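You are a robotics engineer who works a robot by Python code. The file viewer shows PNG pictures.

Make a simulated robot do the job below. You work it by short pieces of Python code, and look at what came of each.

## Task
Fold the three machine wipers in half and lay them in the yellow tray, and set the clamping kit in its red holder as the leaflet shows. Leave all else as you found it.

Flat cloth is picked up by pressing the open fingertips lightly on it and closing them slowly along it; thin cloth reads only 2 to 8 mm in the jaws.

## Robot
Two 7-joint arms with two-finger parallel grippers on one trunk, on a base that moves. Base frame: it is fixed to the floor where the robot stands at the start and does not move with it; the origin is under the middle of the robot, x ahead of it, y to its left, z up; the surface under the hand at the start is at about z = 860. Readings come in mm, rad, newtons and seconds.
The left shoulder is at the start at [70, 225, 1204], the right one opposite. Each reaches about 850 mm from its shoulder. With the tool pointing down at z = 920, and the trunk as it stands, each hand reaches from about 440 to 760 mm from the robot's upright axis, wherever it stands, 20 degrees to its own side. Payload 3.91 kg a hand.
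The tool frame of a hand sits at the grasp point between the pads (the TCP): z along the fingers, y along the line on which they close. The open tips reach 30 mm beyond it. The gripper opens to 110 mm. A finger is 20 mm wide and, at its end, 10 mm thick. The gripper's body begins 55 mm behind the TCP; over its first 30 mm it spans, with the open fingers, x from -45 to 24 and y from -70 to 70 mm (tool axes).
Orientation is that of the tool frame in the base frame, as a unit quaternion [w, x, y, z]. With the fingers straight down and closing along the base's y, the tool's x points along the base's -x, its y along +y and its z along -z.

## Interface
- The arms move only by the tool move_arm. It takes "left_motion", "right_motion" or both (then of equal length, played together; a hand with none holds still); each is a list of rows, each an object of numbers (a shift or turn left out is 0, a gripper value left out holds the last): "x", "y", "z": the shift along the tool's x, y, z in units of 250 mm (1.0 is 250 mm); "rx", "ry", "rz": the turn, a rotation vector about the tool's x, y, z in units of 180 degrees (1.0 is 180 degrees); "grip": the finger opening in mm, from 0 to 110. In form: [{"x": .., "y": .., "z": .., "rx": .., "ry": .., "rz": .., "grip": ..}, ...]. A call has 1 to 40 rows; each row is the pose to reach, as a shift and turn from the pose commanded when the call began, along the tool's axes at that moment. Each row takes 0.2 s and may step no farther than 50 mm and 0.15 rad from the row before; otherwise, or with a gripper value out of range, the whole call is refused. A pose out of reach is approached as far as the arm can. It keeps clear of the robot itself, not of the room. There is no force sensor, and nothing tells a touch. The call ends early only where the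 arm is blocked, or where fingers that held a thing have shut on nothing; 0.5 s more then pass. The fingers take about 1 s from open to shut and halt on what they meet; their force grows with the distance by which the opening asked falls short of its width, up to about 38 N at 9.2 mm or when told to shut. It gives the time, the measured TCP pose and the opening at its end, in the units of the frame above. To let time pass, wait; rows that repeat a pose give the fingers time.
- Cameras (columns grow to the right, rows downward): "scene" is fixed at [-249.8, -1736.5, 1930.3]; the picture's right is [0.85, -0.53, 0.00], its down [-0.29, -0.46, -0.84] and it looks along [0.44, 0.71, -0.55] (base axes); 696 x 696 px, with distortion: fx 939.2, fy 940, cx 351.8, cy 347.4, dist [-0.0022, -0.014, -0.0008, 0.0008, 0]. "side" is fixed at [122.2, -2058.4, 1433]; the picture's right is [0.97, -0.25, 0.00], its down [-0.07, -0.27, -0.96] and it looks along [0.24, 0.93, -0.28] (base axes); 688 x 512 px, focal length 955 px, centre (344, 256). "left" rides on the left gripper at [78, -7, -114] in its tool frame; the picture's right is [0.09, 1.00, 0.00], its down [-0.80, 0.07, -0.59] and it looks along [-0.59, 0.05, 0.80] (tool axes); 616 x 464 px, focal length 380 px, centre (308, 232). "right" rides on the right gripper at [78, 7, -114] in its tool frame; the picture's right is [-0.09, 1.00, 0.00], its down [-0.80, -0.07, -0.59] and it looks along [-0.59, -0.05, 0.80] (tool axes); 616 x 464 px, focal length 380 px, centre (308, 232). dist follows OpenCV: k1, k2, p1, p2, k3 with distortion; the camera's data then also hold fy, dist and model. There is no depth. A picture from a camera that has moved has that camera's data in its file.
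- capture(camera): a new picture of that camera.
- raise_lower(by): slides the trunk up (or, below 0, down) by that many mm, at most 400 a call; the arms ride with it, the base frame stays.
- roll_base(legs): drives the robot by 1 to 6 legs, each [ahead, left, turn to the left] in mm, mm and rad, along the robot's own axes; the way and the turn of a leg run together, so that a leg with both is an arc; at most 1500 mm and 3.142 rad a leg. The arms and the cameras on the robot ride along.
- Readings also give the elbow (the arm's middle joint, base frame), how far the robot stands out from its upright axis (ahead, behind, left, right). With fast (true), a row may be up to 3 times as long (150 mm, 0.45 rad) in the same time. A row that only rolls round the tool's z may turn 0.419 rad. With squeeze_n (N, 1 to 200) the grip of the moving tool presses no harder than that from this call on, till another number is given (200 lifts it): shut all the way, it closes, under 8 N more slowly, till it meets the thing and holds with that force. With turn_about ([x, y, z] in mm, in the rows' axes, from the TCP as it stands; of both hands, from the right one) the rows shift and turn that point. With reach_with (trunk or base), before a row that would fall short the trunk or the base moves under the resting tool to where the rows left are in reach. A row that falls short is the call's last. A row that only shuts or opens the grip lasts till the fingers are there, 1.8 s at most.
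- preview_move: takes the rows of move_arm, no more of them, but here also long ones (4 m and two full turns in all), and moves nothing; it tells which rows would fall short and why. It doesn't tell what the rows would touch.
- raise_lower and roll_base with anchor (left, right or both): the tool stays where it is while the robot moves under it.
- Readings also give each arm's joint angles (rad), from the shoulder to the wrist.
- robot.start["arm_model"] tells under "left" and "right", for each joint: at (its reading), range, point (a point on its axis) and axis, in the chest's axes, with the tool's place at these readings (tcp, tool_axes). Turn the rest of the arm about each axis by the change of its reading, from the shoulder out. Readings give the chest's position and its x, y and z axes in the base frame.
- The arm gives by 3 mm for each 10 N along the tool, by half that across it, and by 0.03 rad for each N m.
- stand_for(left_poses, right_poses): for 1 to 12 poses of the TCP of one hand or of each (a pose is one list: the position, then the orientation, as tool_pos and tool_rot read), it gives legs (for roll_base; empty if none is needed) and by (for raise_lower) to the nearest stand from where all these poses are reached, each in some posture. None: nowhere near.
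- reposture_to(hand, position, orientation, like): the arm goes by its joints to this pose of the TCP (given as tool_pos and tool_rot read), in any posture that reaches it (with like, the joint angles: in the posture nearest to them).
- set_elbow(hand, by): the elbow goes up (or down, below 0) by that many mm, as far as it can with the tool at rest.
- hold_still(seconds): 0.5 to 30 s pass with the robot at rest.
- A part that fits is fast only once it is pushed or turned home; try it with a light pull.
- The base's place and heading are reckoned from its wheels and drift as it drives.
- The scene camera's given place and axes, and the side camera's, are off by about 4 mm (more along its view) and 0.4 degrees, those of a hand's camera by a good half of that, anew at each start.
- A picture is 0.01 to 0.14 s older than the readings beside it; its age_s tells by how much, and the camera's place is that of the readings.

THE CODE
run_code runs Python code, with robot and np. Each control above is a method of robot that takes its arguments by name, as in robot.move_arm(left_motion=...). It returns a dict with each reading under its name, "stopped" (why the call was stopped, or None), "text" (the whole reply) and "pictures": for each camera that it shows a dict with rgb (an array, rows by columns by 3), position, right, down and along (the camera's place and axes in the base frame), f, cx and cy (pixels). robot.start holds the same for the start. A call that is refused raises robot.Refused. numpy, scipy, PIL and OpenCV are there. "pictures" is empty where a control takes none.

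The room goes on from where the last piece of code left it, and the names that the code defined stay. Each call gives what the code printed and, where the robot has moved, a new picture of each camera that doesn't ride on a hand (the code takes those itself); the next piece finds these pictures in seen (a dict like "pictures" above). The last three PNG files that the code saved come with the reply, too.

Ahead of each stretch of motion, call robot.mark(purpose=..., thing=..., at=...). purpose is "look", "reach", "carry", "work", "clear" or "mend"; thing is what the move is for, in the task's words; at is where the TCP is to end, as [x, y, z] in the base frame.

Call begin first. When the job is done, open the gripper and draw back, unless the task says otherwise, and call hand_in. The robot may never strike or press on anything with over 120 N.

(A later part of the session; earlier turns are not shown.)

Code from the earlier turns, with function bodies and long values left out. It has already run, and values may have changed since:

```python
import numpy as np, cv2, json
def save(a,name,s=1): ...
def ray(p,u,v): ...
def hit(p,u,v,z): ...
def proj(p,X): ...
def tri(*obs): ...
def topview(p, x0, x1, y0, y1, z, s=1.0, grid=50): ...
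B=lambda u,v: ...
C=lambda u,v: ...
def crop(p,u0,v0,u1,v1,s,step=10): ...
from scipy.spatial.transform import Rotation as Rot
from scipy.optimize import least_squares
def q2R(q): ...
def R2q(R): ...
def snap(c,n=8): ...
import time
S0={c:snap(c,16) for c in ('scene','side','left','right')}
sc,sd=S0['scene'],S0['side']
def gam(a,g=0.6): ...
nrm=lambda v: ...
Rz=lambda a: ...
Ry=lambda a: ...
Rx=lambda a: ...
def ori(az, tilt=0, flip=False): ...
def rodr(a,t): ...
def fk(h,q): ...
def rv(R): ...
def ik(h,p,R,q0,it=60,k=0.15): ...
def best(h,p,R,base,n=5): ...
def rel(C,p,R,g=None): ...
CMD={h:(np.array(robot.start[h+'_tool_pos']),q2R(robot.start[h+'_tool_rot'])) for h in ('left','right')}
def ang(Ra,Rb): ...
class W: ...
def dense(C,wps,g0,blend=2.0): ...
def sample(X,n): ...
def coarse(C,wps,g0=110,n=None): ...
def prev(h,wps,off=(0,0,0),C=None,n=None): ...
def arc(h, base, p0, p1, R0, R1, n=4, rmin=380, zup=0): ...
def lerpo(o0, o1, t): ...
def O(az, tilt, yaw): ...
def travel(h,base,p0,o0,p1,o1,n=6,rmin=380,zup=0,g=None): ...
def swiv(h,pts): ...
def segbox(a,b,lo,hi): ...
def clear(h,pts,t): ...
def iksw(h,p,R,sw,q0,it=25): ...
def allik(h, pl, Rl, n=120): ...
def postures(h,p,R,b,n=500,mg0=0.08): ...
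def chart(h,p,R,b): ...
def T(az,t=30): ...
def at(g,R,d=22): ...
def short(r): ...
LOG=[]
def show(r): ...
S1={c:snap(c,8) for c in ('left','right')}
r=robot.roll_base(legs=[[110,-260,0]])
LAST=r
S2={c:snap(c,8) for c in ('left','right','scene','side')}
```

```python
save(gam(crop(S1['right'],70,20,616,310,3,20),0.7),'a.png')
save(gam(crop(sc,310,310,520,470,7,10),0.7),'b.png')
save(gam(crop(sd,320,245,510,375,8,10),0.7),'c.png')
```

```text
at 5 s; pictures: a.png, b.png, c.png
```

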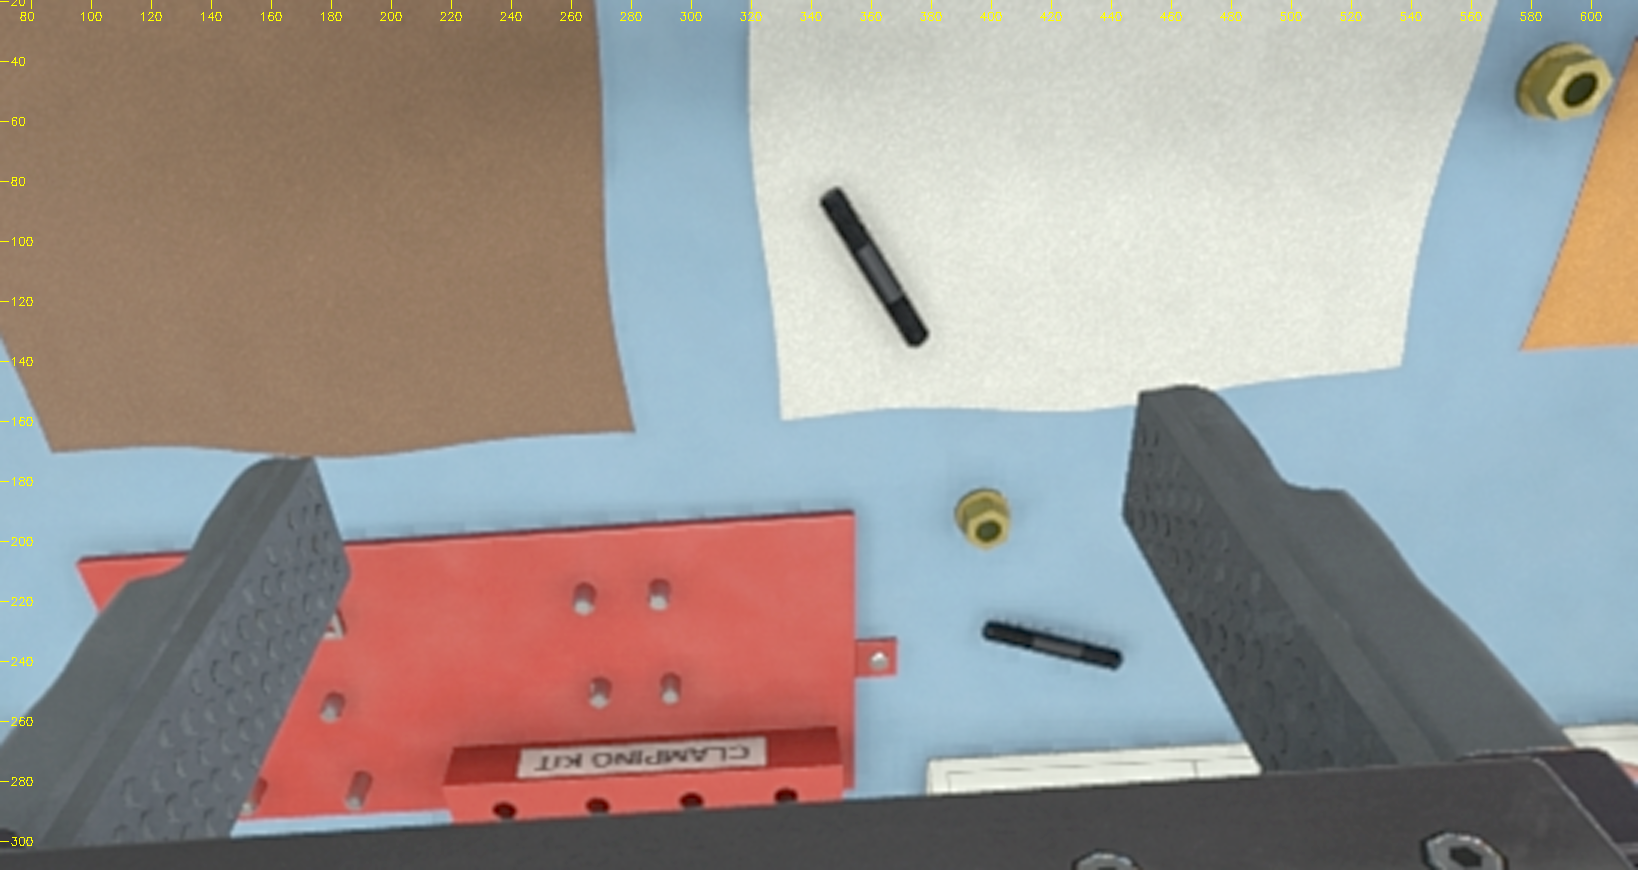

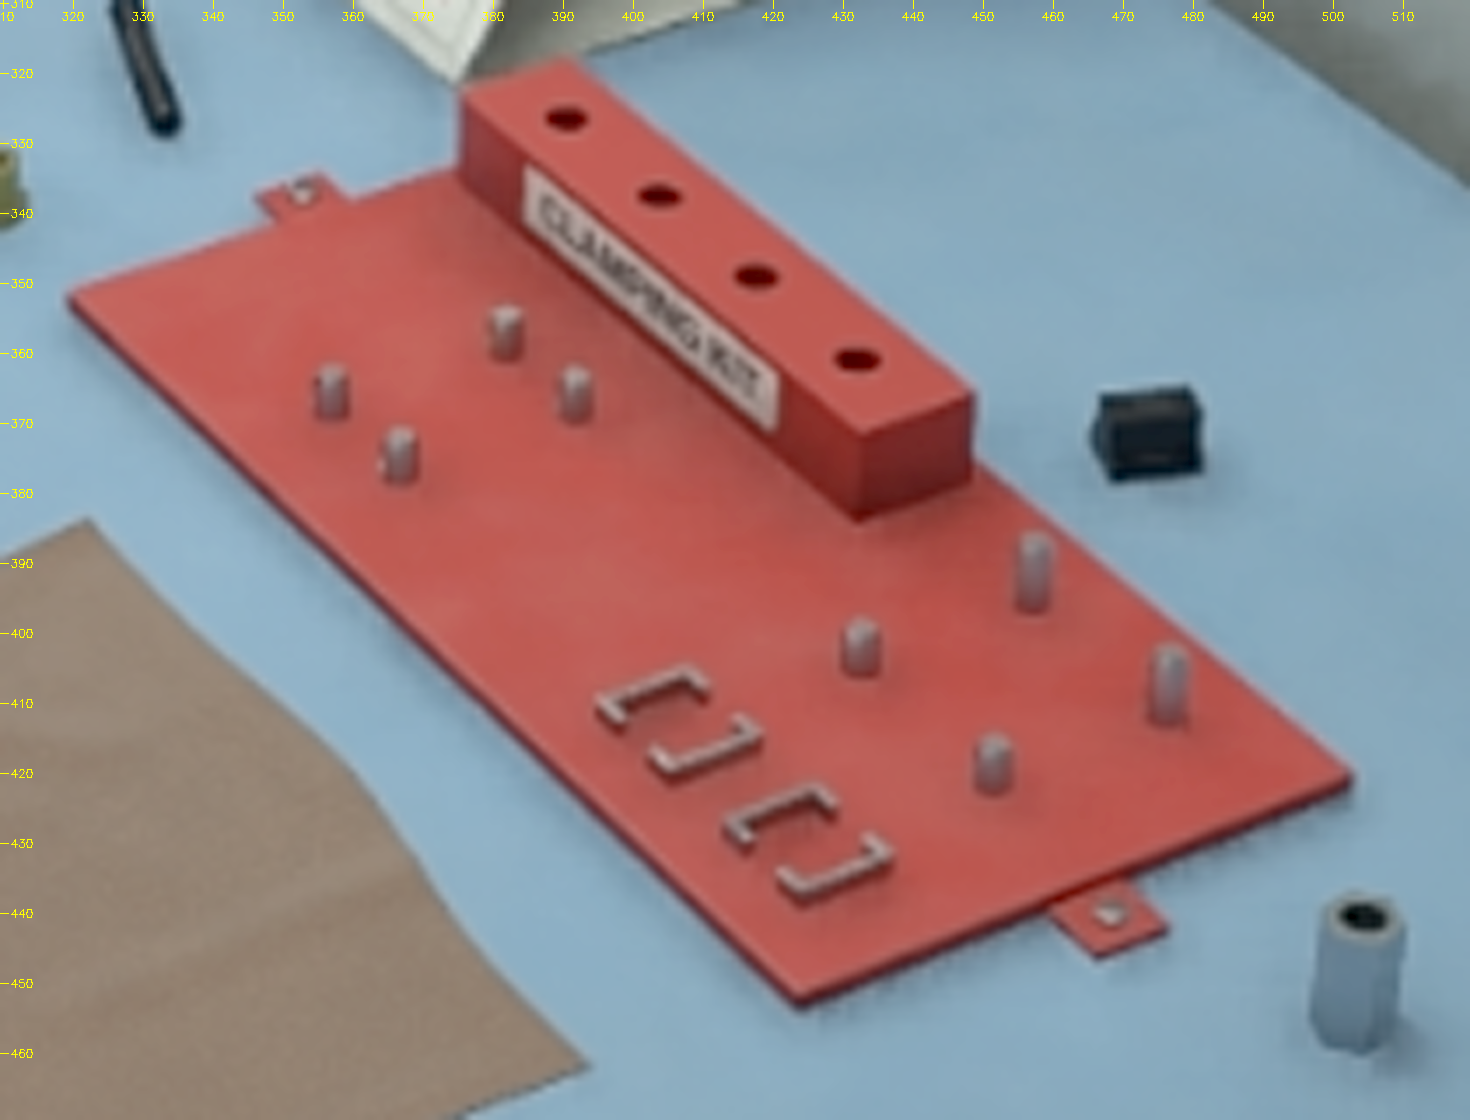

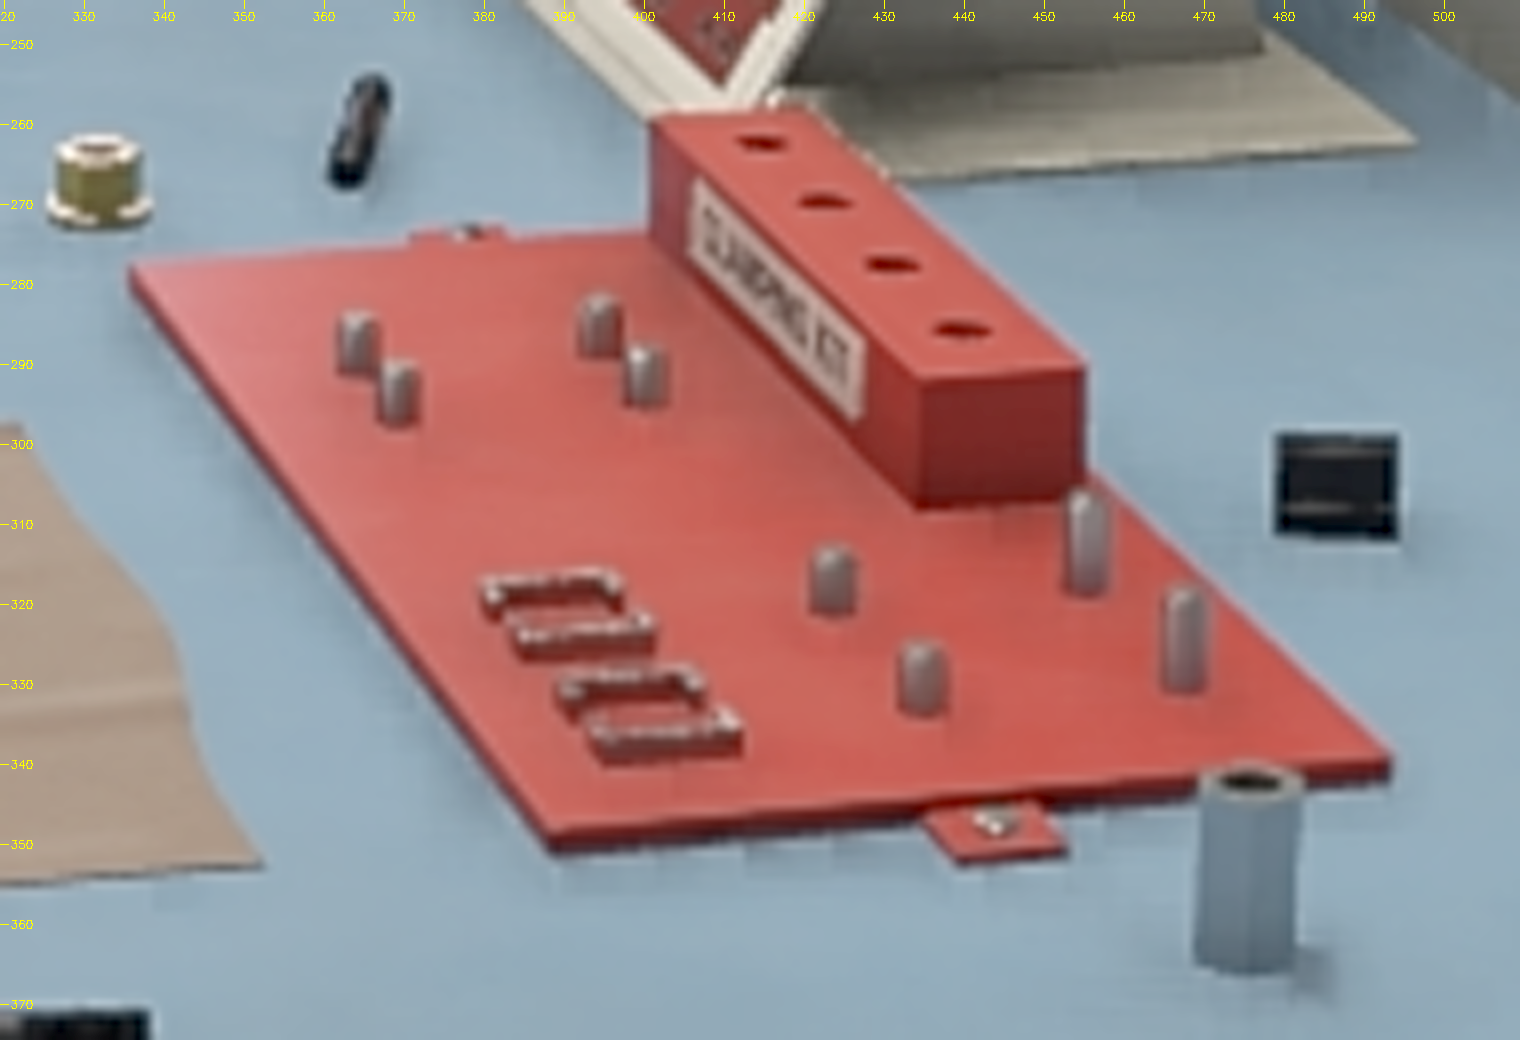

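```python
def mount(h):
    sg=1 if h=='left' else -1
    rt=nrm([0.0872*sg,0.9962,0]);al=nrm([-0.5918,0.0518*sg,0.8044]);dn=np.cross(al,rt)
    return np.array([78,-6.8*sg,-114.]),np.c_[rt,dn,al]
def toolpose(p,h):
    t,M=mount(h);Rc=np.c_[p['right'],p['down'],p['along']];U,_,Vt=np.linalg.svd(Rc@M.T);R=U@Vt
    return np.array(p['position'])-R@t,R
V={};OBS=[]
def addview(n,p,cam,ep): V[n]=dict(p=p,cam=cam,ep=ep)
addview('L0',S0['left'],'left',0);addview('R0',S0['right'],'right',0);addview('L1',S1['left'],'left',0);addview('R1',S1['right'],'right',0)
addview('L2',S2['left'],'left',1);addview('R2',S2['right'],'right',1);addview('sc',sc,'scene',1);addview('sd',sd,'side',1)
def add(v,u0,v0,s,w=1,**k):
    for n,(X,Y) in k.items(): OBS.append([v,n,u0+X/s-.5,v0+Y/s-.5,w])
add('L2',0,10,4,br1=(767,132),wh1=(1023,160),pFL=(1133,361),pRL=(1099,872),h1=(974,850),h2=(816,836),h3=(656,823),s1=(1153,648),cf1=(783,462),cf2=(650,448),cr1=(796,648),fp1=(191,591),cp1=(232,766),cp2=(34,749),bRL=(1065,905),fn2=(1345,420),leaf=(1221,841))
add('R2',200,40,4,br2=(236,108),br1=(1173,62),wh1=(1409,41),pFR=(232,307),pFL=(1477,213),pRR=(303,767),s2=(235,560),s1=(1428,479),cf1=(1150,360),cf2=(1028,368),fp1=(575,567),fp2=(397,578),cp1=(580,718),cp2=(412,728),h4=(828,721),h3=(974,712),bFR=(744,680),bRR=(741,771),bFL=(1373,639),co2=(55,686),leaf=(1447,654))
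add('R1',70,20,3,br2=(52,452),br1=(635,431),wh1=(781,420),wh2=(1402,366),or3=(1520,350),pFR=(78,563),pFL=(854,515),s1=(879,661),cf1=(659,600),cf2=(584,604),cr1=(671,694),cr2=(600,698),fp1=(331,712),h1=(786,796),h2=(691,801),h3=(597,805),h4=(504,810),fn2=(988,530),fn1=(1580,89),leaf=(928,760))
add('sc',310,310,7,h1=(566,118),h2=(659,196),h3=(756,276),h4=(857,360),bFR=(863,432),bRR=(975,391),bFL=(460,90),bRL=(568,57),pFL=(66,293),pFR=(799,998),pRR=(1354,773),s1=(303,190),s2=(1111,912),br1=(88,518),br2=(592,1067),co2=(1363,917),cf1=(332,372),cf2=(401,434),cr1=(507,313),cr2=(576,373),fp1=(862,627),fp2=(995,742),cp1=(1036,541),cp2=(1171,652))
add('sd',320,245,8,h1=(762,143),h2=(825,202),h3=(892,264),h4=(961,329),bFR=(920,381),bRR=(1087,365),bFL=(648,117),bRL=(806,103),pFL=(128,265),pFR=(552,836),pRR=(1393,755),s2=(996,820),br2=(265,865),br1=(20,423),co2=(1250,782),fn2=(99,150),cf1=(357,314),cf2=(398,363),cr1=(599,296),cr2=(645,346),fp1=(833,549),fp2=(923,644),cp1=(1087,493),cp2=(1184,590))
def corner(p,u,v,w=4):
    a=p['rgbf'];g=(a[...,0]-a[...,2]).astype(np.float32)
    c=cv2.cornerSubPix(g,np.float32([[[u,v]]]),(w,w),(-1,-1),(3,40,0.001))[0,0];return float(c[0]),float(c[1])
def blob(p,u,v,r,dark=True,ch=None):
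    a=p['rgbf'].mean(2) if ch is None else p['rgbf'][...,ch]
    for i in range(4):
        Y,X=np.mgrid[:a.shape[0],:a.shape[1]];m=(X-u)**2+(Y-v)**2<=r*r;z=a[m]
        lo,hi=np.percentile(z,10),np.percentile(z,90);w=np.clip(((hi-z) if dark else (z-lo))/(hi-lo)*2-.5,0,1)
        u,v=(X[m]*w).sum()/w.sum(),(Y[m]*w).sum()/w.sum()
    return float(u),float(v)
seeds={'L0':dict(wh2=(249,216),or3=(305.5,217),or4=(577,253)),'R0':dict(br2=(22,235),br1=(272.5,228),wh1=(337,223),wh2=(609,202)),
'L1':dict(wh1=(37,130),wh2=(264,149),or3=(306.5,149),or4=(511,179)),'L2':dict(wh2=(506,71),or3=(550,73)),
'sc':dict(wh1=(305,368),or3=(233.6,301),or1=(83.6,277),or2=(115,329.4),br3=(251.4,513),br4=(192,425),wh3=(181,410),wh4=(128,345)),
'sd':dict(wh1=(313.7,287.3),or3=(281,244),or1=(157,219.3),or2=(157.3,248.7),br3=(178.7,364),br4=(173,307.3),wh3=(170,297.7),wh4=(160,258),wh2=(287,250),or4=(268,214.6))}
for v,d in seeds.items():
    for n,(a,b) in d.items():
        c=corner(V[v]['p'],a,b,3 if v in('sc','sd') else 5)
        if np.hypot(c[0]-a,c[1]-b)>1.5: print('moved',v,n,(a,b),c); 
        OBS.append([v,n,c[0],c[1],0.7])
for v,n,u,w,r in [('L0','fn1',285,101.5,11),('R0','fn2',425,268,6),('L1','fn1',292.5,55,7),('sc','fn1',192.8,312,3)]:
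    OBS.append([v,n,*blob(V[v]['p'],u,w,r),0.7])
TOBS=[]
for h,pts in dict(left=[(54,287),(177,294.5),(460,313),(570,320)],right=[(62,334),(168,329),(440,313),(558,307)]).items():
    for i,(u,v) in enumerate(pts):
        c=blob(S0[h],u,v,7.5);print(h,i,np.round(c,2));TOBS.append([h,'sc%d'%i,*c])
for h,pts in dict(left=[(167.6,138.6),(173.4,181.8),(448.2,162.2),(435.0,201.8)],right=[(173.8,171.2),(187.0,211.3),(449.2,150.0),(443.7,192.0)]).items():
    for i,(u,v) in enumerate(pts): TOBS.append([h,'f%d'%i,u,v])
CAL=dict(cam={c:np.zeros(6) for c in('left','right','scene','side')},ep={},vw={},pt={},tool=np.array([24.,-70,31,57,57,30,10]))
def rodv(w): return cv2.Rodrigues(np.asarray(w,float))[0]
def fix(p,cam,ep=1,vw=None,cal=None):
    cal=cal or CAL;c=cal['cam'][cam];Rc=np.c_[p['right'],p['down'],p['along']];U,_,Vt=np.linalg.svd(Rc);Rc=U@Vt
    o=np.array(p['position'])+Rc@c[:3];Rc=Rc@rodv(c[3:]/1000)
    if vw is not None: o=o+vw[:3];Rc=rodv(vw[3:]/1000)@Rc
    if ep in cal['ep']:
        e=cal['ep'][ep];Rr=rodv([0,0,e[2]/1000]);o=Rr@o+[e[0],e[1],0];Rc=Rr@Rc
    q=dict(p);q.update(position=o,right=Rc[:,0],down=Rc[:,1],along=Rc[:,2]);return q
def tcam(h,p=None,cal=None):
    t,M=mount(h);q=dict(p or {});q.update(position=t,right=M[:,0],down=M[:,1],along=M[:,2],f=380.4,cx=308.,cy=232.);return fix(q,h,None,None,cal)
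def toolpts(T):
    x,z,a,b,hw,zt,xw=T
    return dict(sc0=(x,-b,z),sc1=(x,-a,z),sc2=(x,a,z),sc3=(x,b,z),f0=(xw,-hw,zt),f1=(-xw,-hw,zt),f2=(xw,hw,zt),f3=(-xw,hw,zt))
GROUPS=[['h1','h2','h3','h4','bFR','bRR','bFL','bRL'],['pFL','pFR','pRR','pRL'],['cf1','cf2','cr1','cr2'],['fp1','fp2'],['cp1','cp2'],['br1','br2','br3','br4','wh1','wh2','wh3','wh4','or1','or2','or3','or4']]
REF=1
def BA(verbose=True,screws=True):
    names=sorted({o[1] for o in OBS if len({q[0] for q in OBS if q[1]==o[1]})>1})
    obs=[o for o in OBS if o[1] in names]
    for n in names:
        if n not in CAL['pt']: CAL['pt'][n]=tri(*[(V[o[0]]['p'],o[2],o[3]) for o in obs if o[1]==n])[0]
    cams=list(CAL['cam']);eps=sorted({v['ep'] for v in V.values()}-{REF});vws=[n for n in V if V[n]['cam'] in('left','right')]
    x0=np.concatenate([CAL['cam'][c] for c in cams]+[CAL['ep'].get(e,np.zeros(3)) for e in eps]+[CAL['vw'].get(v,np.zeros(6)) for v in vws]+[CAL['pt'][n] for n in names]+[CAL['tool']])
    def unpack(x):
        i=0;c=dict(cam={},ep={},vw={},pt={})
        for k,L,n in(('cam',cams,6),('ep',eps,3),('vw',vws,6),('pt',names,3)):
            for a in L: c[k][a]=x[i:i+n];i+=n
        c['tool']=x[i:];return c
    byv={v:[o for o in obs if o[0]==v] for v in V}
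    def res(x,parts=False):
        c=unpack(x);out=[];det=[]
        for v,L in byv.items():
            if not L: continue
            q=fix(V[v]['p'],V[v]['cam'],V[v]['ep'],c['vw'].get(v),c)
            e=proj(q,np.array([c['pt'][o[1]] for o in L]))-np.array([o[2:4] for o in L]);out.append((e*np.array([o[4] for o in L])[:,None]).ravel()/0.3)
            if parts: det+=[(v,o[1],ee) for o,ee in zip(L,e)]
        tp=toolpts(c['tool'])
        for h in('left','right'):
            L=[o for o in TOBS if o[0]==h and (screws or o[1][0]=='f')];e=proj(tcam(h,None,c),np.array([tp[o[1]] for o in L]))-np.array([o[2:4] for o in L]);out.append(e.ravel()/0.4)
            if parts: det+=[(h,o[1],ee) for o,ee in zip(L,e)]
        for k in cams: out.append(c['cam'][k]/(np.r_[2,2,3,4,4,4] if k in('left','right') else np.r_[4,4,8,6,6,6]))
        for e in eps: out.append(c['ep'][e]/np.r_[10,10,15])
        for v in vws: out.append(c['vw'][v]/np.r_[.4,.4,.4,1,1,1])
        for g in GROUPS:
            z=np.array([c['pt'][n][2] for n in g if n in c['pt']])
            if len(z)>1: out.append((z-z.mean())/0.3)
        out.append((c['tool']-[24,-70,31,57,57,30,10])/np.array([20,20,20,20,3,.5,.3]))
        return det if parts else np.concatenate(out)
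    s=least_squares(res,x0,loss='soft_l1',f_scale=1.5,max_nfev=30);c=unpack(s.x)
    for k in('cam','ep','vw','pt'): CAL[k].update(c[k])
    CAL['tool']=c['tool'];det=res(s.x,True)
    cov=np.linalg.pinv(s.jac.T@s.jac);sdv=unpack(np.sqrt(np.diag(cov)));CAL['sd']=sdv
    if verbose:
        print('rms',np.sqrt(np.mean([e@e for _,_,e in det])/2).round(2),'big',[(v,n,e.round(1).tolist()) for v,n,e in det if np.linalg.norm(e)>0.9])
        for k in cams: print(k,c['cam'][k],'sd',sdv['cam'][k])
        print('ep',c['ep'],'tool',c['tool'])
    return c
t0=time.time();c=BA();print(time.time()-t0)
for n in c['pt']: print(n,c['pt'][n],CAL['sd']['pt'][n])
```

```text
moved L0 or3 (305.5, 217) (303.9580383300781, 217.77174377441406)
moved L1 or3 (306.5, 149) (305.1440124511719, 149.7328643798828)
moved L2 wh2 (506, 71) (504.0323181152344, 70.74710083007812)
moved sc wh3 (181, 410) (179.0357208251953, 410.6131591796875)
left 0 [ 52.87 285.79]
left 1 [176.32 293.6 ]
left 2 [459.96 311.57]
left 3 [571.54 318.28]
right 0 [ 59.7 331. ]
right 1 [166.46 325.93]
right 2 [439.46 312.04]
right 3 [558.33 305.69]
rms 0.22 big [('right', 'sc0', [0.2, 1.2]), ('right', 'f1', [-0.2, -1.1])]
left [-0.11  2.45  1.98 -0.77 -0.85 -1.62] sd [0.19 0.5  1.82 2.08 1.1  0.74]
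right [-0.37 -1.12 -0.78 -0.47 -4.86 -3.33] sd [0.18 0.47 1.85 1.95 1.05 0.91]
scene [ 2.76 -1.32 -0.49 -0.03  0.97  2.63] sd [2.8  3.02 3.41 1.66 1.56 1.71]
side [ 3.11 -3.5  -2.47 -0.63 -1.64 -2.15] sd [2.27 2.21 3.57 0.98 1.23 1.57]
ep {0: array([1.07, 0.12, 0.37])} tool [ 25.04 -67.05  25.31  46.21  57.23  30.07   9.84]
4.112223863601685
bFL [ 678.23 -342.6   902.09] [1.45 0.79 2.01]
bFR [ 675.1  -551.16  901.99] [1.42 0.66 2.  ]
bRL [ 717.78 -342.41  902.  ] [1.51 0.68 2.01]
bRR [ 713.79 -551.19  902.02] [1.47 0.69 2.  ]
br1 [ 499.23 -427.92  864.83] [1.22 0.53 1.95]
br2 [ 486.63 -698.    863.93] [1.21 0.71 1.92]
br3 [ 214.56 -681.09  864.23] [1.26 1.46 1.95]
br4 [ 227.1  -412.57  864.22] [1.28 1.68 1.95]
cf1 [ 580.62 -426.29  884.26] [1.27 0.54 1.97]
cf2 [ 579.93 -463.17  884.21] [1.27 0.54 1.97]
co2 [ 658.29 -786.47  898.39] [1.39 0.87 1.99]
cp1 [ 693.16 -606.5   891.61] [1.41 0.66 2.01]
cp2 [ 692.08 -666.35  891.55] [1.41 0.71 2.01]
cr1 [ 639.37 -427.26  884.3 ] [1.36 0.59 1.98]
cr2 [ 638.85 -463.71  884.16] [1.39 0.66 1.98]
fn1 [386.04 -62.78 880.95] [1.28 0.84 2.02]
fn2 [ 556.53 -269.15  880.4 ] [1.29 0.64 2.02]
fp1 [ 636.25 -605.4   884.11] [1.33 0.63 1.98]
fp2 [ 635.26 -665.78  884.36] [1.36 0.71 1.99]
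h1 [ 697.67 -371.78  902.14] [1.44 0.61 2.  ]
h2 [ 696.65 -421.9   902.15] [1.43 0.6  2.  ]
h3 [ 695.79 -471.84  902.18] [1.41 0.58 1.99]
h4 [ 694.82 -521.88  902.27] [1.43 0.63 2.  ]
leaf [ 710.54 -291.7   867.95] [1.6  0.74 2.25]
or1 [241.5  247.83 864.21] [1.64 3.04 1.95]
or2 [224.22 -15.6  864.25] [1.46 2.41 1.95]
or3 [495.42 -40.32 864.08] [1.32 0.88 1.95]
or4 [513.17 228.76 864.24] [1.58 1.56 1.95]
pFL [ 549.27 -330.02  868.92] [1.27 0.6  1.99]
pFR [ 543.21 -708.18  868.66] [1.25 0.71 1.98]
pRR [ 720.99 -711.27  869.1 ] [1.51 0.84 2.  ]
s1 [ 638.26 -319.02  868.52] [1.41 0.64 2.1 ]
s2 [ 631.32 -722.41  868.26] [1.37 0.79 2.02]
wh1 [ 499.92 -361.37  864.09] [1.24 0.55 1.94]
wh2 [498.13 -90.27 864.28] [1.3  0.82 1.94]
wh3 [ 225.92 -359.33  864.23] [1.3  1.76 1.95]
wh4 [224.95 -90.   864.22] [1.42 2.23 1.95]
at 5 s; pictures: none, as the robot has not moved
```

```python
BASE=np.array([118.8-3,-261.5+2,149.5])
for h in CMD: CMD[h]=toolpose(S2[h],h);print(CMD[h][0],LAST[h+'_tool_pos'])
fsc=fix(sc,'scene');fsd=fix(sd,'side')
def darkaxis(p,box,z,thr=60,s=3):
    im=topview(p,*box,z,s,0).astype(float).mean(2);m=(im<thr).astype(np.uint8)
    m=cv2.morphologyEx(m,cv2.MORPH_CLOSE,np.ones((9,9),np.uint8))
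    n,lab,st,ce=cv2.connectedComponentsWithStats(m);k=1+st[1:,4].argmax();I,J=np.nonzero(lab==k)
    X=np.c_[box[1]-I/s,box[3]-J/s];c=X.mean(0);d=np.linalg.svd(X-c,full_matrices=False)[2][0];t=(X-c)@d;w=(X-c)@[-d[1],d[0]]
    return c+d*(t.max()+t.min())/2,np.degrees(np.arctan2(d[1],d[0])),t.max()-t.min(),len(X)/s/s/(t.max()-t.min())
print('B',darkaxis(fsc,(300,470,-800,-750),869,85),darkaxis(fsd,(300,470,-810,-745),869,90))
print('A',darkaxis(fsc,(295,340,270,425),869,100),darkaxis(fsd,(295,340,250,440),869,100))
for v in('R0','R1','L1'):
    print('ss1',v,darkaxis(fix(V[v]['p'],V[v]['cam'],0),(380,490,-355,-270),870,110))
print('ss2',darkaxis(fix(V['L2']['p'],'left'),(600,670,-290,-170),869,90))
def sim(h,q,S,k=0.1,base=None):
    base=BASE if base is None else base
    ch=np.array([base[0]+3,base[1]-2,1204+base[2]]);out=[]
    for p,R,g in S:
        q,e,mg,pts=ik(h,p-ch,R,q,11,k);out.append((q.copy(),e,swiv(h,pts)))
    return out
QN={h:np.array(LAST[h+'_joint angles']) for h in CMD}
s=CMD['right'][0];b=BASE
w=travel('right',b,s,(0,0,0),(350,-770,960),(-8,40,-8),rmin=250)+[W((365,-770,886),O(-8,40,-8)),W((380,-770,970),O(-8,40,-8))]
w+=travel('right',b,(380,-770,970),(-8,40,-8),(690,-500,1020),(10,50,190),rmin=300)+[W((690,-500,955),O(10,50,190))]
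print(short(prev('right',w)))
S=coarse(CMD['right'],w)
for k in(0,0.1):
    print(k)
    for i,(q,e,sw) in enumerate(sim('right',QN['right'],S,k)):
        if i%3==2: print(i+1,q,round(e),round(sw))
```

```text
[ 488.25 -307.13 1188.53] [487.5, -307.8, 1189.1]
[ 463.79 -635.51 1223.81] [463.5, -635.6, 1223.0]
B (array([ 379.61, -778.87]), np.float64(170.71894356239514), np.float64(128.19952047579477), np.float64(20.78010892796582)) (array([ 379.5 , -779.85]), np.float64(169.65999569861071), np.float64(125.03983667357267), np.float64(29.905136097507768))
A (array([318.53, 352.51]), np.float64(-89.96670914548675), np.float64(145.01237093698415), np.float64(12.371358308316962)) (array([319.53, 354.49]), np.float64(-90.97702930392055), np.float64(171.68924146574432), np.float64(14.18001229879801))
ss1 R0 (array([ 433.39, -318.56]), np.float64(-150.3268402629358), np.float64(78.59853016024229), np.float64(10.913407363076491))
ss1 R1 (array([ 433.55, -319.  ]), np.float64(-150.27779634403726), np.float64(76.86039724926107), np.float64(10.47931669976098))
ss1 L1 (array([ 433.6 , -317.63]), np.float64(-150.18214947027823), np.float64(74.67611604983375), np.float64(14.40145124482326))
ss2 (array([ 635.16, -229.74]), np.float64(69.15175327566973), np.float64(77.69559225530477), np.float64(13.282606773996742))
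(39, 'row 36,37 (row 36: joint 5,7 at its end ; short by 4.0 mm and 1.571 rad')
0
3 [ 0.56  2.15 -0.63  2.37 -1.07  0.22  2.18] 0 115
6 [ 0.73  2.25 -1.57  2.34 -0.25 -0.15  1.68] 0 135
9 [ 0.84  1.9  -2.2   1.97  0.47 -0.13  1.45] 0 162
12 [ 0.85  2.03 -2.03  2.09  0.28 -0.13  1.4 ] 0 150
15 [ 0.82  1.98 -1.92  2.15  0.22 -0.21  1.06] 0 144
18 [ 0.8   1.91 -1.81  2.18  0.17 -0.3   0.7 ] 0 138
21 [ 0.81  1.81 -1.72  2.18  0.09 -0.37  0.34] 0 130
24 [ 0.83  1.7  -1.64  2.17  0.01 -0.44 -0.01] 0 122
27 [ 0.87  1.58 -1.57  2.13 -0.07 -0.5  -0.36] 0 114
30 [ 0.91  1.45 -1.54  2.08 -0.15 -0.55 -0.72] 0 107
33 [ 0.98  1.31 -1.53  2.   -0.22 -0.57 -1.09] 0 101
36 [ 1.05  1.17 -1.55  1.9  -0.25 -0.58 -1.45] 0 98
39 [ 0.97  1.06 -1.63  1.74 -0.06 -0.55 -1.61] 0 101
0.1
3 [ 0.53  2.17 -0.62  2.37 -1.03  0.22  2.18] 0 117
6 [ 0.77  2.26 -1.59  2.34 -0.28 -0.15  1.67] 0 134
9 [ 0.75  1.88 -2.14  1.97  0.5  -0.13  1.47] 0 165
12 [ 0.62  1.99 -1.89  2.09  0.38 -0.15  1.46] 0 157
15 [ 0.52  1.96 -1.71  2.15  0.33 -0.22  1.12] 0 152
18 [ 0.47  1.89 -1.55  2.18  0.26 -0.31  0.75] 0 145
21 [ 0.45  1.81 -1.41  2.18  0.16 -0.38  0.39] 0 136
24 [ 0.45  1.71 -1.29  2.17  0.05 -0.44  0.02] 0 125
27 [ 0.48  1.58 -1.19  2.13 -0.07 -0.5  -0.36] 0 114
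30 [ 0.54  1.44 -1.14  2.08 -0.18 -0.55 -0.76] 0 104
33 [ 0.62  1.29 -1.12  2.   -0.27 -0.59 -1.17] 0 95
36 [ 0.71  1.15 -1.15  1.9  -0.31 -0.61 -1.57] 0 88
39 [ 0.66  1.04 -1.24  1.74 -0.13 -0.56 -1.77] 0 90
at 5 s; pictures: scene, side
```

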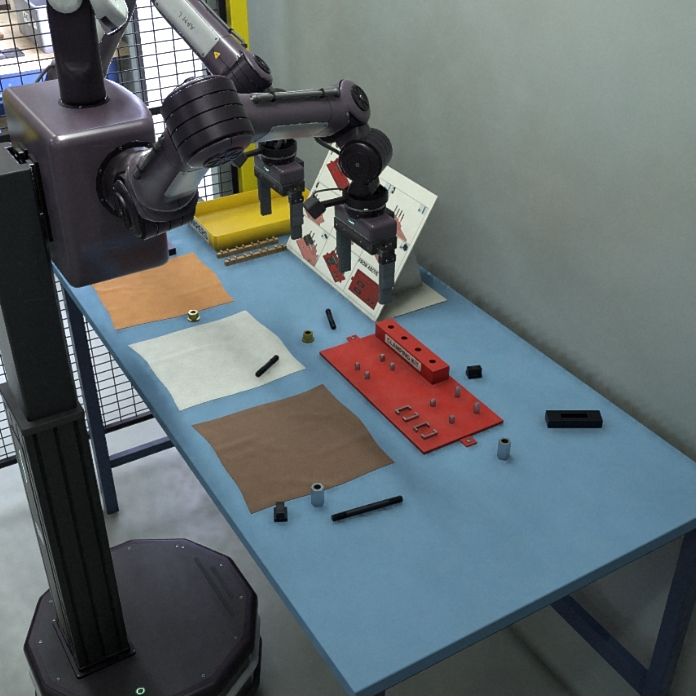

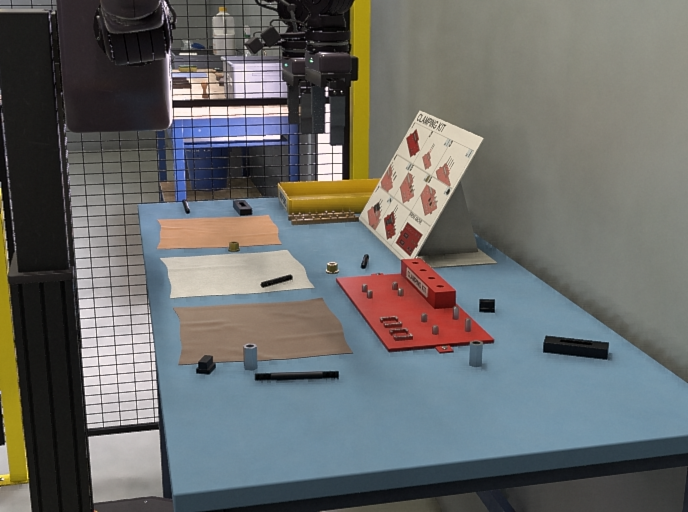

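```python
GRIP={'left':110.,'right':110.}
def mkrows(C,S):
    rows=[];wp=np.zeros(3)
    for p,R,g in S:
        d=C[1].T@(p-C[0])/250;w=Rot.from_matrix(C[1].T@R).as_rotvec();n=np.linalg.norm(w)
        if n>1e-6:
            c=[w*(1+k*2*np.pi/n) for k in(-1,0,1)];w=min(c,key=lambda a:np.linalg.norm(a-wp))
        wp=w;w=w/np.pi
        row=dict(x=float(d[0]),y=float(d[1]),z=float(d[2]),rx=float(w[0]),ry=float(w[1]),rz=float(w[2]))
        if g is not None: row['grip']=float(g)
        rows.append(row)
    return rows
def seg(C,wps,n=None,blend=2.0,grip=None,gat=0.0):
    # one flowing stretch; grip: opening ordered at share gat of it
    X,T_=dense(C,wps,0,blend);n=n or max(1,int(np.ceil(T_)))
    S=[(p,R,None) for p,R,g in sample(X,n)]
    if grip is not None:
        i=min(n-1,int(gat*n));S[i]=(S[i][0],S[i][1],grip)
    return S
def nrows(C,wps,blend=2.0): return int(np.ceil(dense(C,wps,0,blend)[1]))
def hold(C,n=1,grip=None): return [(C[0],C[1],grip if i==0 else None) for i in range(n)]
def end(S): return S[-1][0],S[-1][1]
def pv(left=None,right=None):
    a={h+'_motion':[{k:v for k,v in r.items() if k!='grip'} for r in mkrows(CMD[h],S)] for h,S in(('left',left),('right',right)) if S}
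    try: t=robot.preview_move(**a)['text']
    except robot.Refused as e: t='REFUSED '+str(e)
    return 'OK' if t.startswith('every') else t
def thin(S,n=40):
    return S if len(S)<=n else [S[i] for i in np.unique(np.round(np.linspace(0,len(S)-1,n)).astype(int))]
def prev(h,wps): return pv(**{h:thin(seg(CMD[h],wps))})
def go(left=None,right=None,check=True,**kw):
    global LAST
    D={h:list(S) for h,S in(('left',left),('right',right)) if S};n=max(len(S) for S in D.values())
    for h in D: D[h]+=hold(end(D[h]),n-len(D[h]))
    assert n<=40,n
    if check:
        t=pv(**D)
        if t!='OK': print('NOT MOVED:',t);return None
    r=robot.move_arm(**{h+'_motion':mkrows(CMD[h],S) for h,S in D.items()},**kw);LAST=r;LOG.append(r)
    for h,S in D.items():
        CMD[h]=end(S)
        for p,R,g in S:
            if g is not None: GRIP[h]=g
    print('rows',n,'t',r['time'],'stopped',r['stopped'],'chest',r['chest position'])
    for h in D:
        print(' ',h,r[h+'_tool_pos'],'err',np.array(r[h+'_tool_pos'])-CMD[h][0],'rot err mrad',1000*rv(q2R(r[h+'_tool_rot'])@CMD[h][1].T).round(4),'open',r[h+'_opening'],'q',np.round(r[h+'_joint angles'],2).tolist(),'elbow',r[h+'_elbow'])
    extra={k:v for k,v in r.items() if not any(k.startswith(s) for s in ('left_','right_','chest','robot x','stands','trunk travel','time','text','pictures','stopped'))}
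    if extra: print(extra)
    QN.update({h:np.array(r[h+'_joint angles']) for h in CMD})
    return r
ZT=863.
def studgrasp(c,az,a=35,c0=0.5,off=5,zc=None):
    R=O(az,a,az);hg=6-c0;A_=np.radians(a)
    g=np.array([10-hg/np.sin(A_)/2,0,30-hg/np.cos(A_)/2]);s=Rz(az)@[1,0,0]
    G=np.array([c[0],c[1],ZT+6 if zc is None else zc])-off*s
    return G-R@g,R,g,s
pA,RA,gA,sA=studgrasp((318.5,354),90);pB,RB,gB,sB=studgrasp((379.6,-779),-9.5)
hA=pA-55*sA+[0,0,50];hB=pB-45*sB+[0,0,50]
print(pA,pB,gA)
wl=[W((560,-170,1120),O(20,12,15)),W((550,20,1055),O(45,22,42)),W((470,170,1000),O(70,30,68)),W(hA,RA)]
wr=[W((420,-730,1090),O(-10,18,-5)),W(hB,RB)]
n=max(nrows(CMD['left'],wl,3),nrows(CMD['right'],wr,3))
SL=seg(CMD['left'],wl,n,3,grip=40,gat=.5);SR=seg(CMD['right'],wr,n,3,grip=40,gat=.5)
print(n,pv(SL,SR))
w2=wl+[W(pA,RA),W(pA+[0,0,80],RA)]+travel('left',BASE,pA+[0,0,80],(90,35,90),(680,-360,1020),(-35,55,145),rmin=400)+[W((680,-360,955),O(-35,55,145))]
print(prev('left',w2))
w2=wr+[W(pB,RB),W(pB+[0,0,80],RB)]+travel('right',BASE,pB+[0,0,80],(-9.5,35,-9.5),(680,-500,1020),(10,55,190),rmin=300)+[W((680,-500,955),O(10,55,190))]
print(prev('right',w2))
```

```text
[318.5  337.98 893.81] [ 363.8  -776.36  893.81] [ 5.21  0.   26.64]
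20 OK
OK
OK
at 5 s; pictures: scene, side
```

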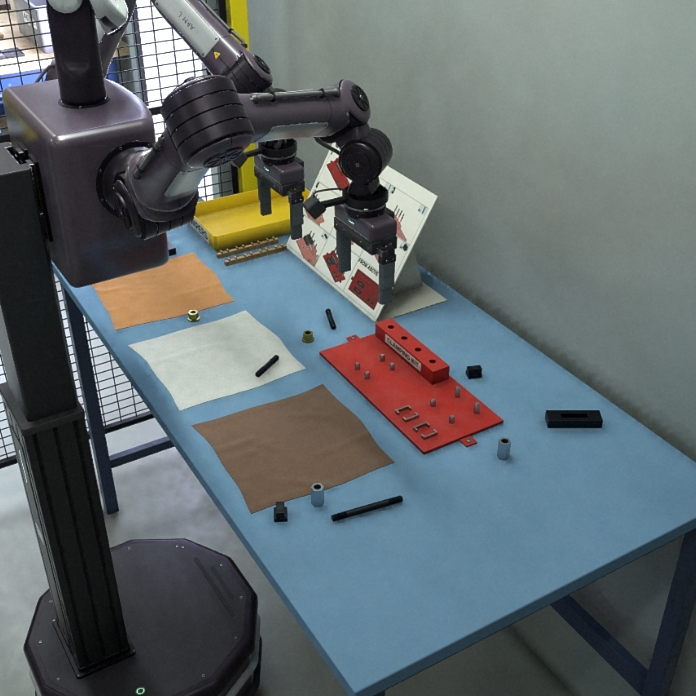

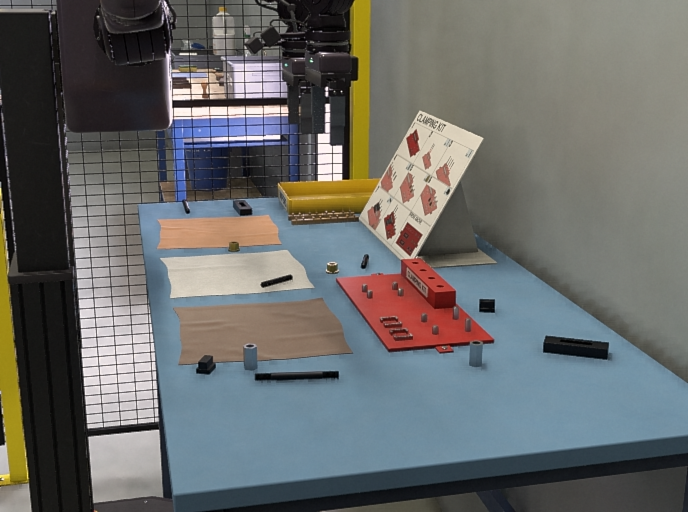

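```python
robot.mark(purpose='reach',thing='long studs',at=pB.round().tolist())
r=go(SL,SR)
S3={c:snap(c,6) for c in('left','right')}
for h in CMD:
    t,R=toolpose(S3[h],h);print(h,t-CMD[h][0],1000*rv(R@CMD[h][1].T))
save(gam(crop(S3['left'],0,0,616,330,2,20),.7),'a.png');save(gam(crop(S3['right'],0,0,616,330,2,20),.7),'b.png')
```

```text
rows 20 t 10.0 stopped None chest [115.6, -257.1, 1353.7]
  left [317.7, 284.9, 943.2] err [-0.8   1.92 -0.61] rot err mrad [-0.5  1.8 -0.9] open 39.6 q [1.24, 1.81, -2.05, 2.1, -0.95, -0.9, -2.92] elbow [130.0, 263.0, 1363.0]
  right [317.9, -767.2, 944.9] err [-1.52  1.73  1.09] rot err mrad [ 3.  -1.1  2.9] open 40.3 q [0.65, 2.03, -2.06, 2.08, 0.42, -0.1, 1.47] elbow [106.0, -759.0, 1441.0]
{"left joints allow a turn about the tool's z of": [0.0, -6.283], "right joints allow a turn about the tool's z of": [1.92, -4.538]}
left [-0.45  2.81 -0.82] [0.17 2.35 0.27]
right [-1.44  1.88  2.01] [2.22 0.59 0.66]
at 10 s; pictures: scene, side, a.png, b.png
```

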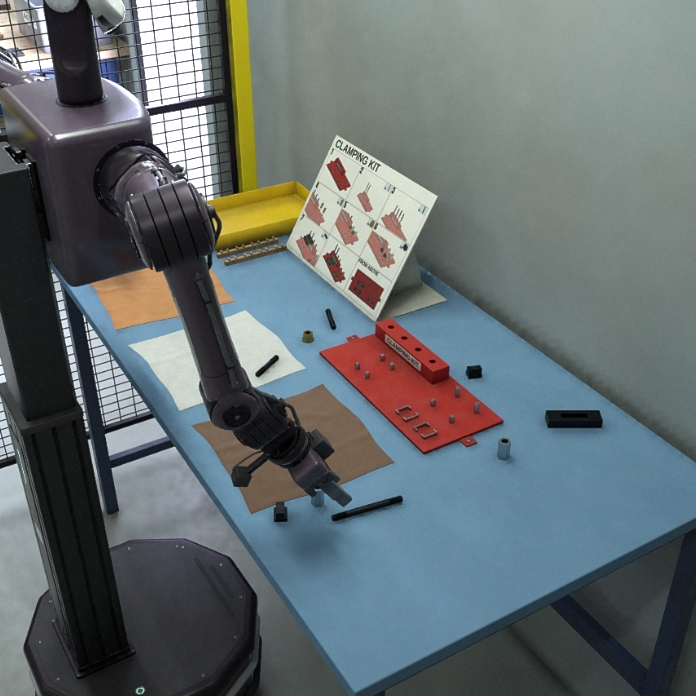

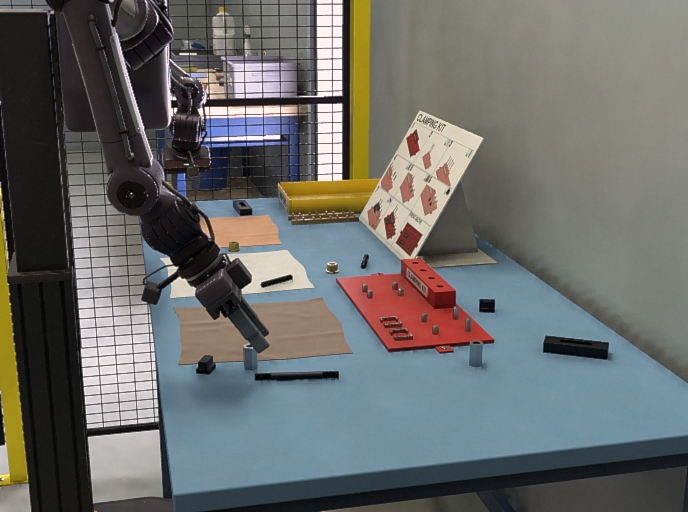

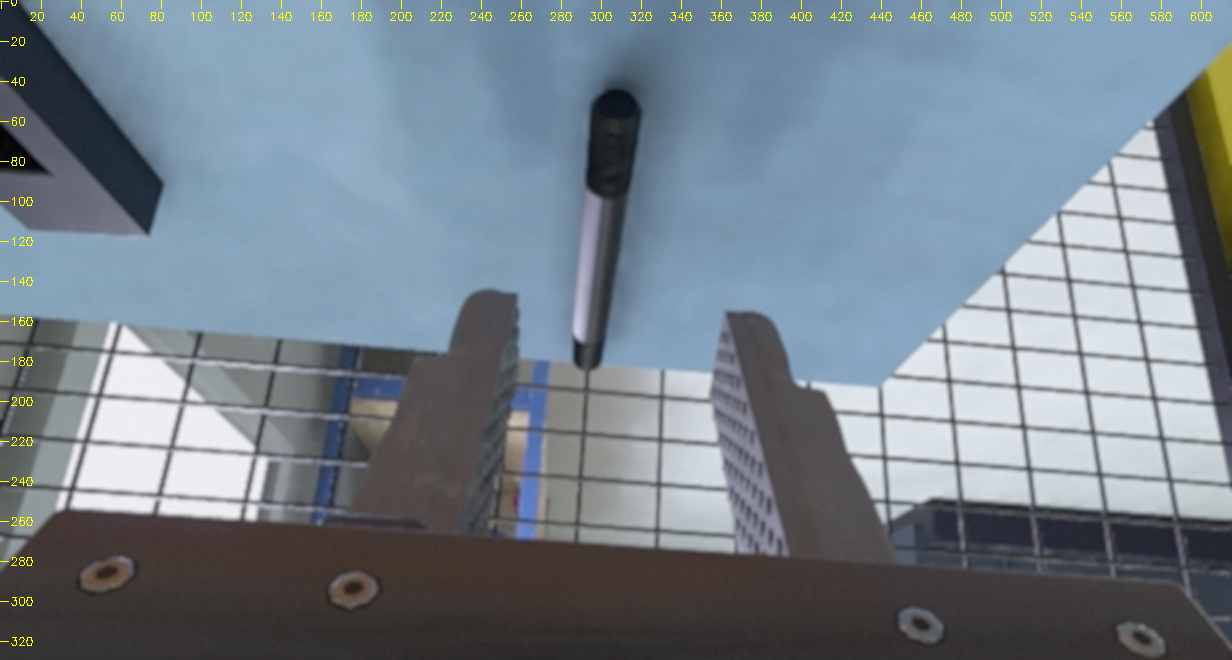

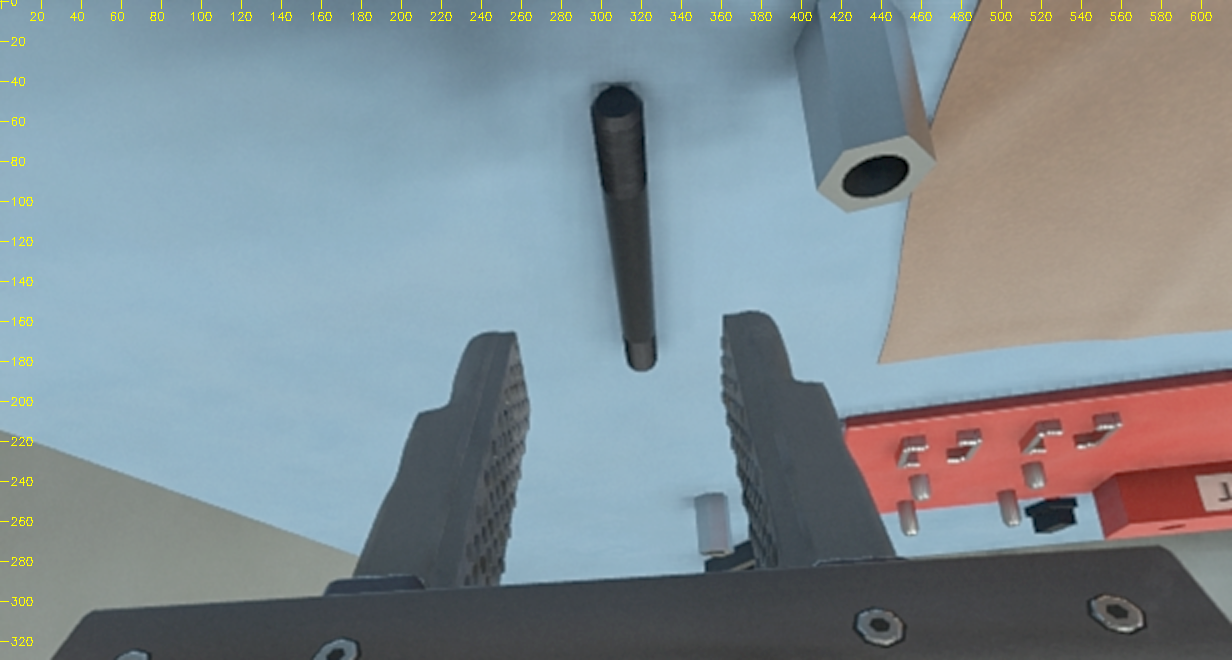

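```python
save(gam(crop(S3['right'],335,165,616,295,5,10),.7),'a.png')
save(np.vstack([np.hstack([gam(crop(S3[h],270,30,340,110,6,10),.55),gam(crop(S3[h],230,130,380,210,6,10),.6)]) for h in CMD]),'b.png')
save(np.hstack([gam(crop(sc,270,475,410,530,8,10),.6)]),'c.png')
```

```text
at 10 s; pictures: a.png, b.png, c.png
```

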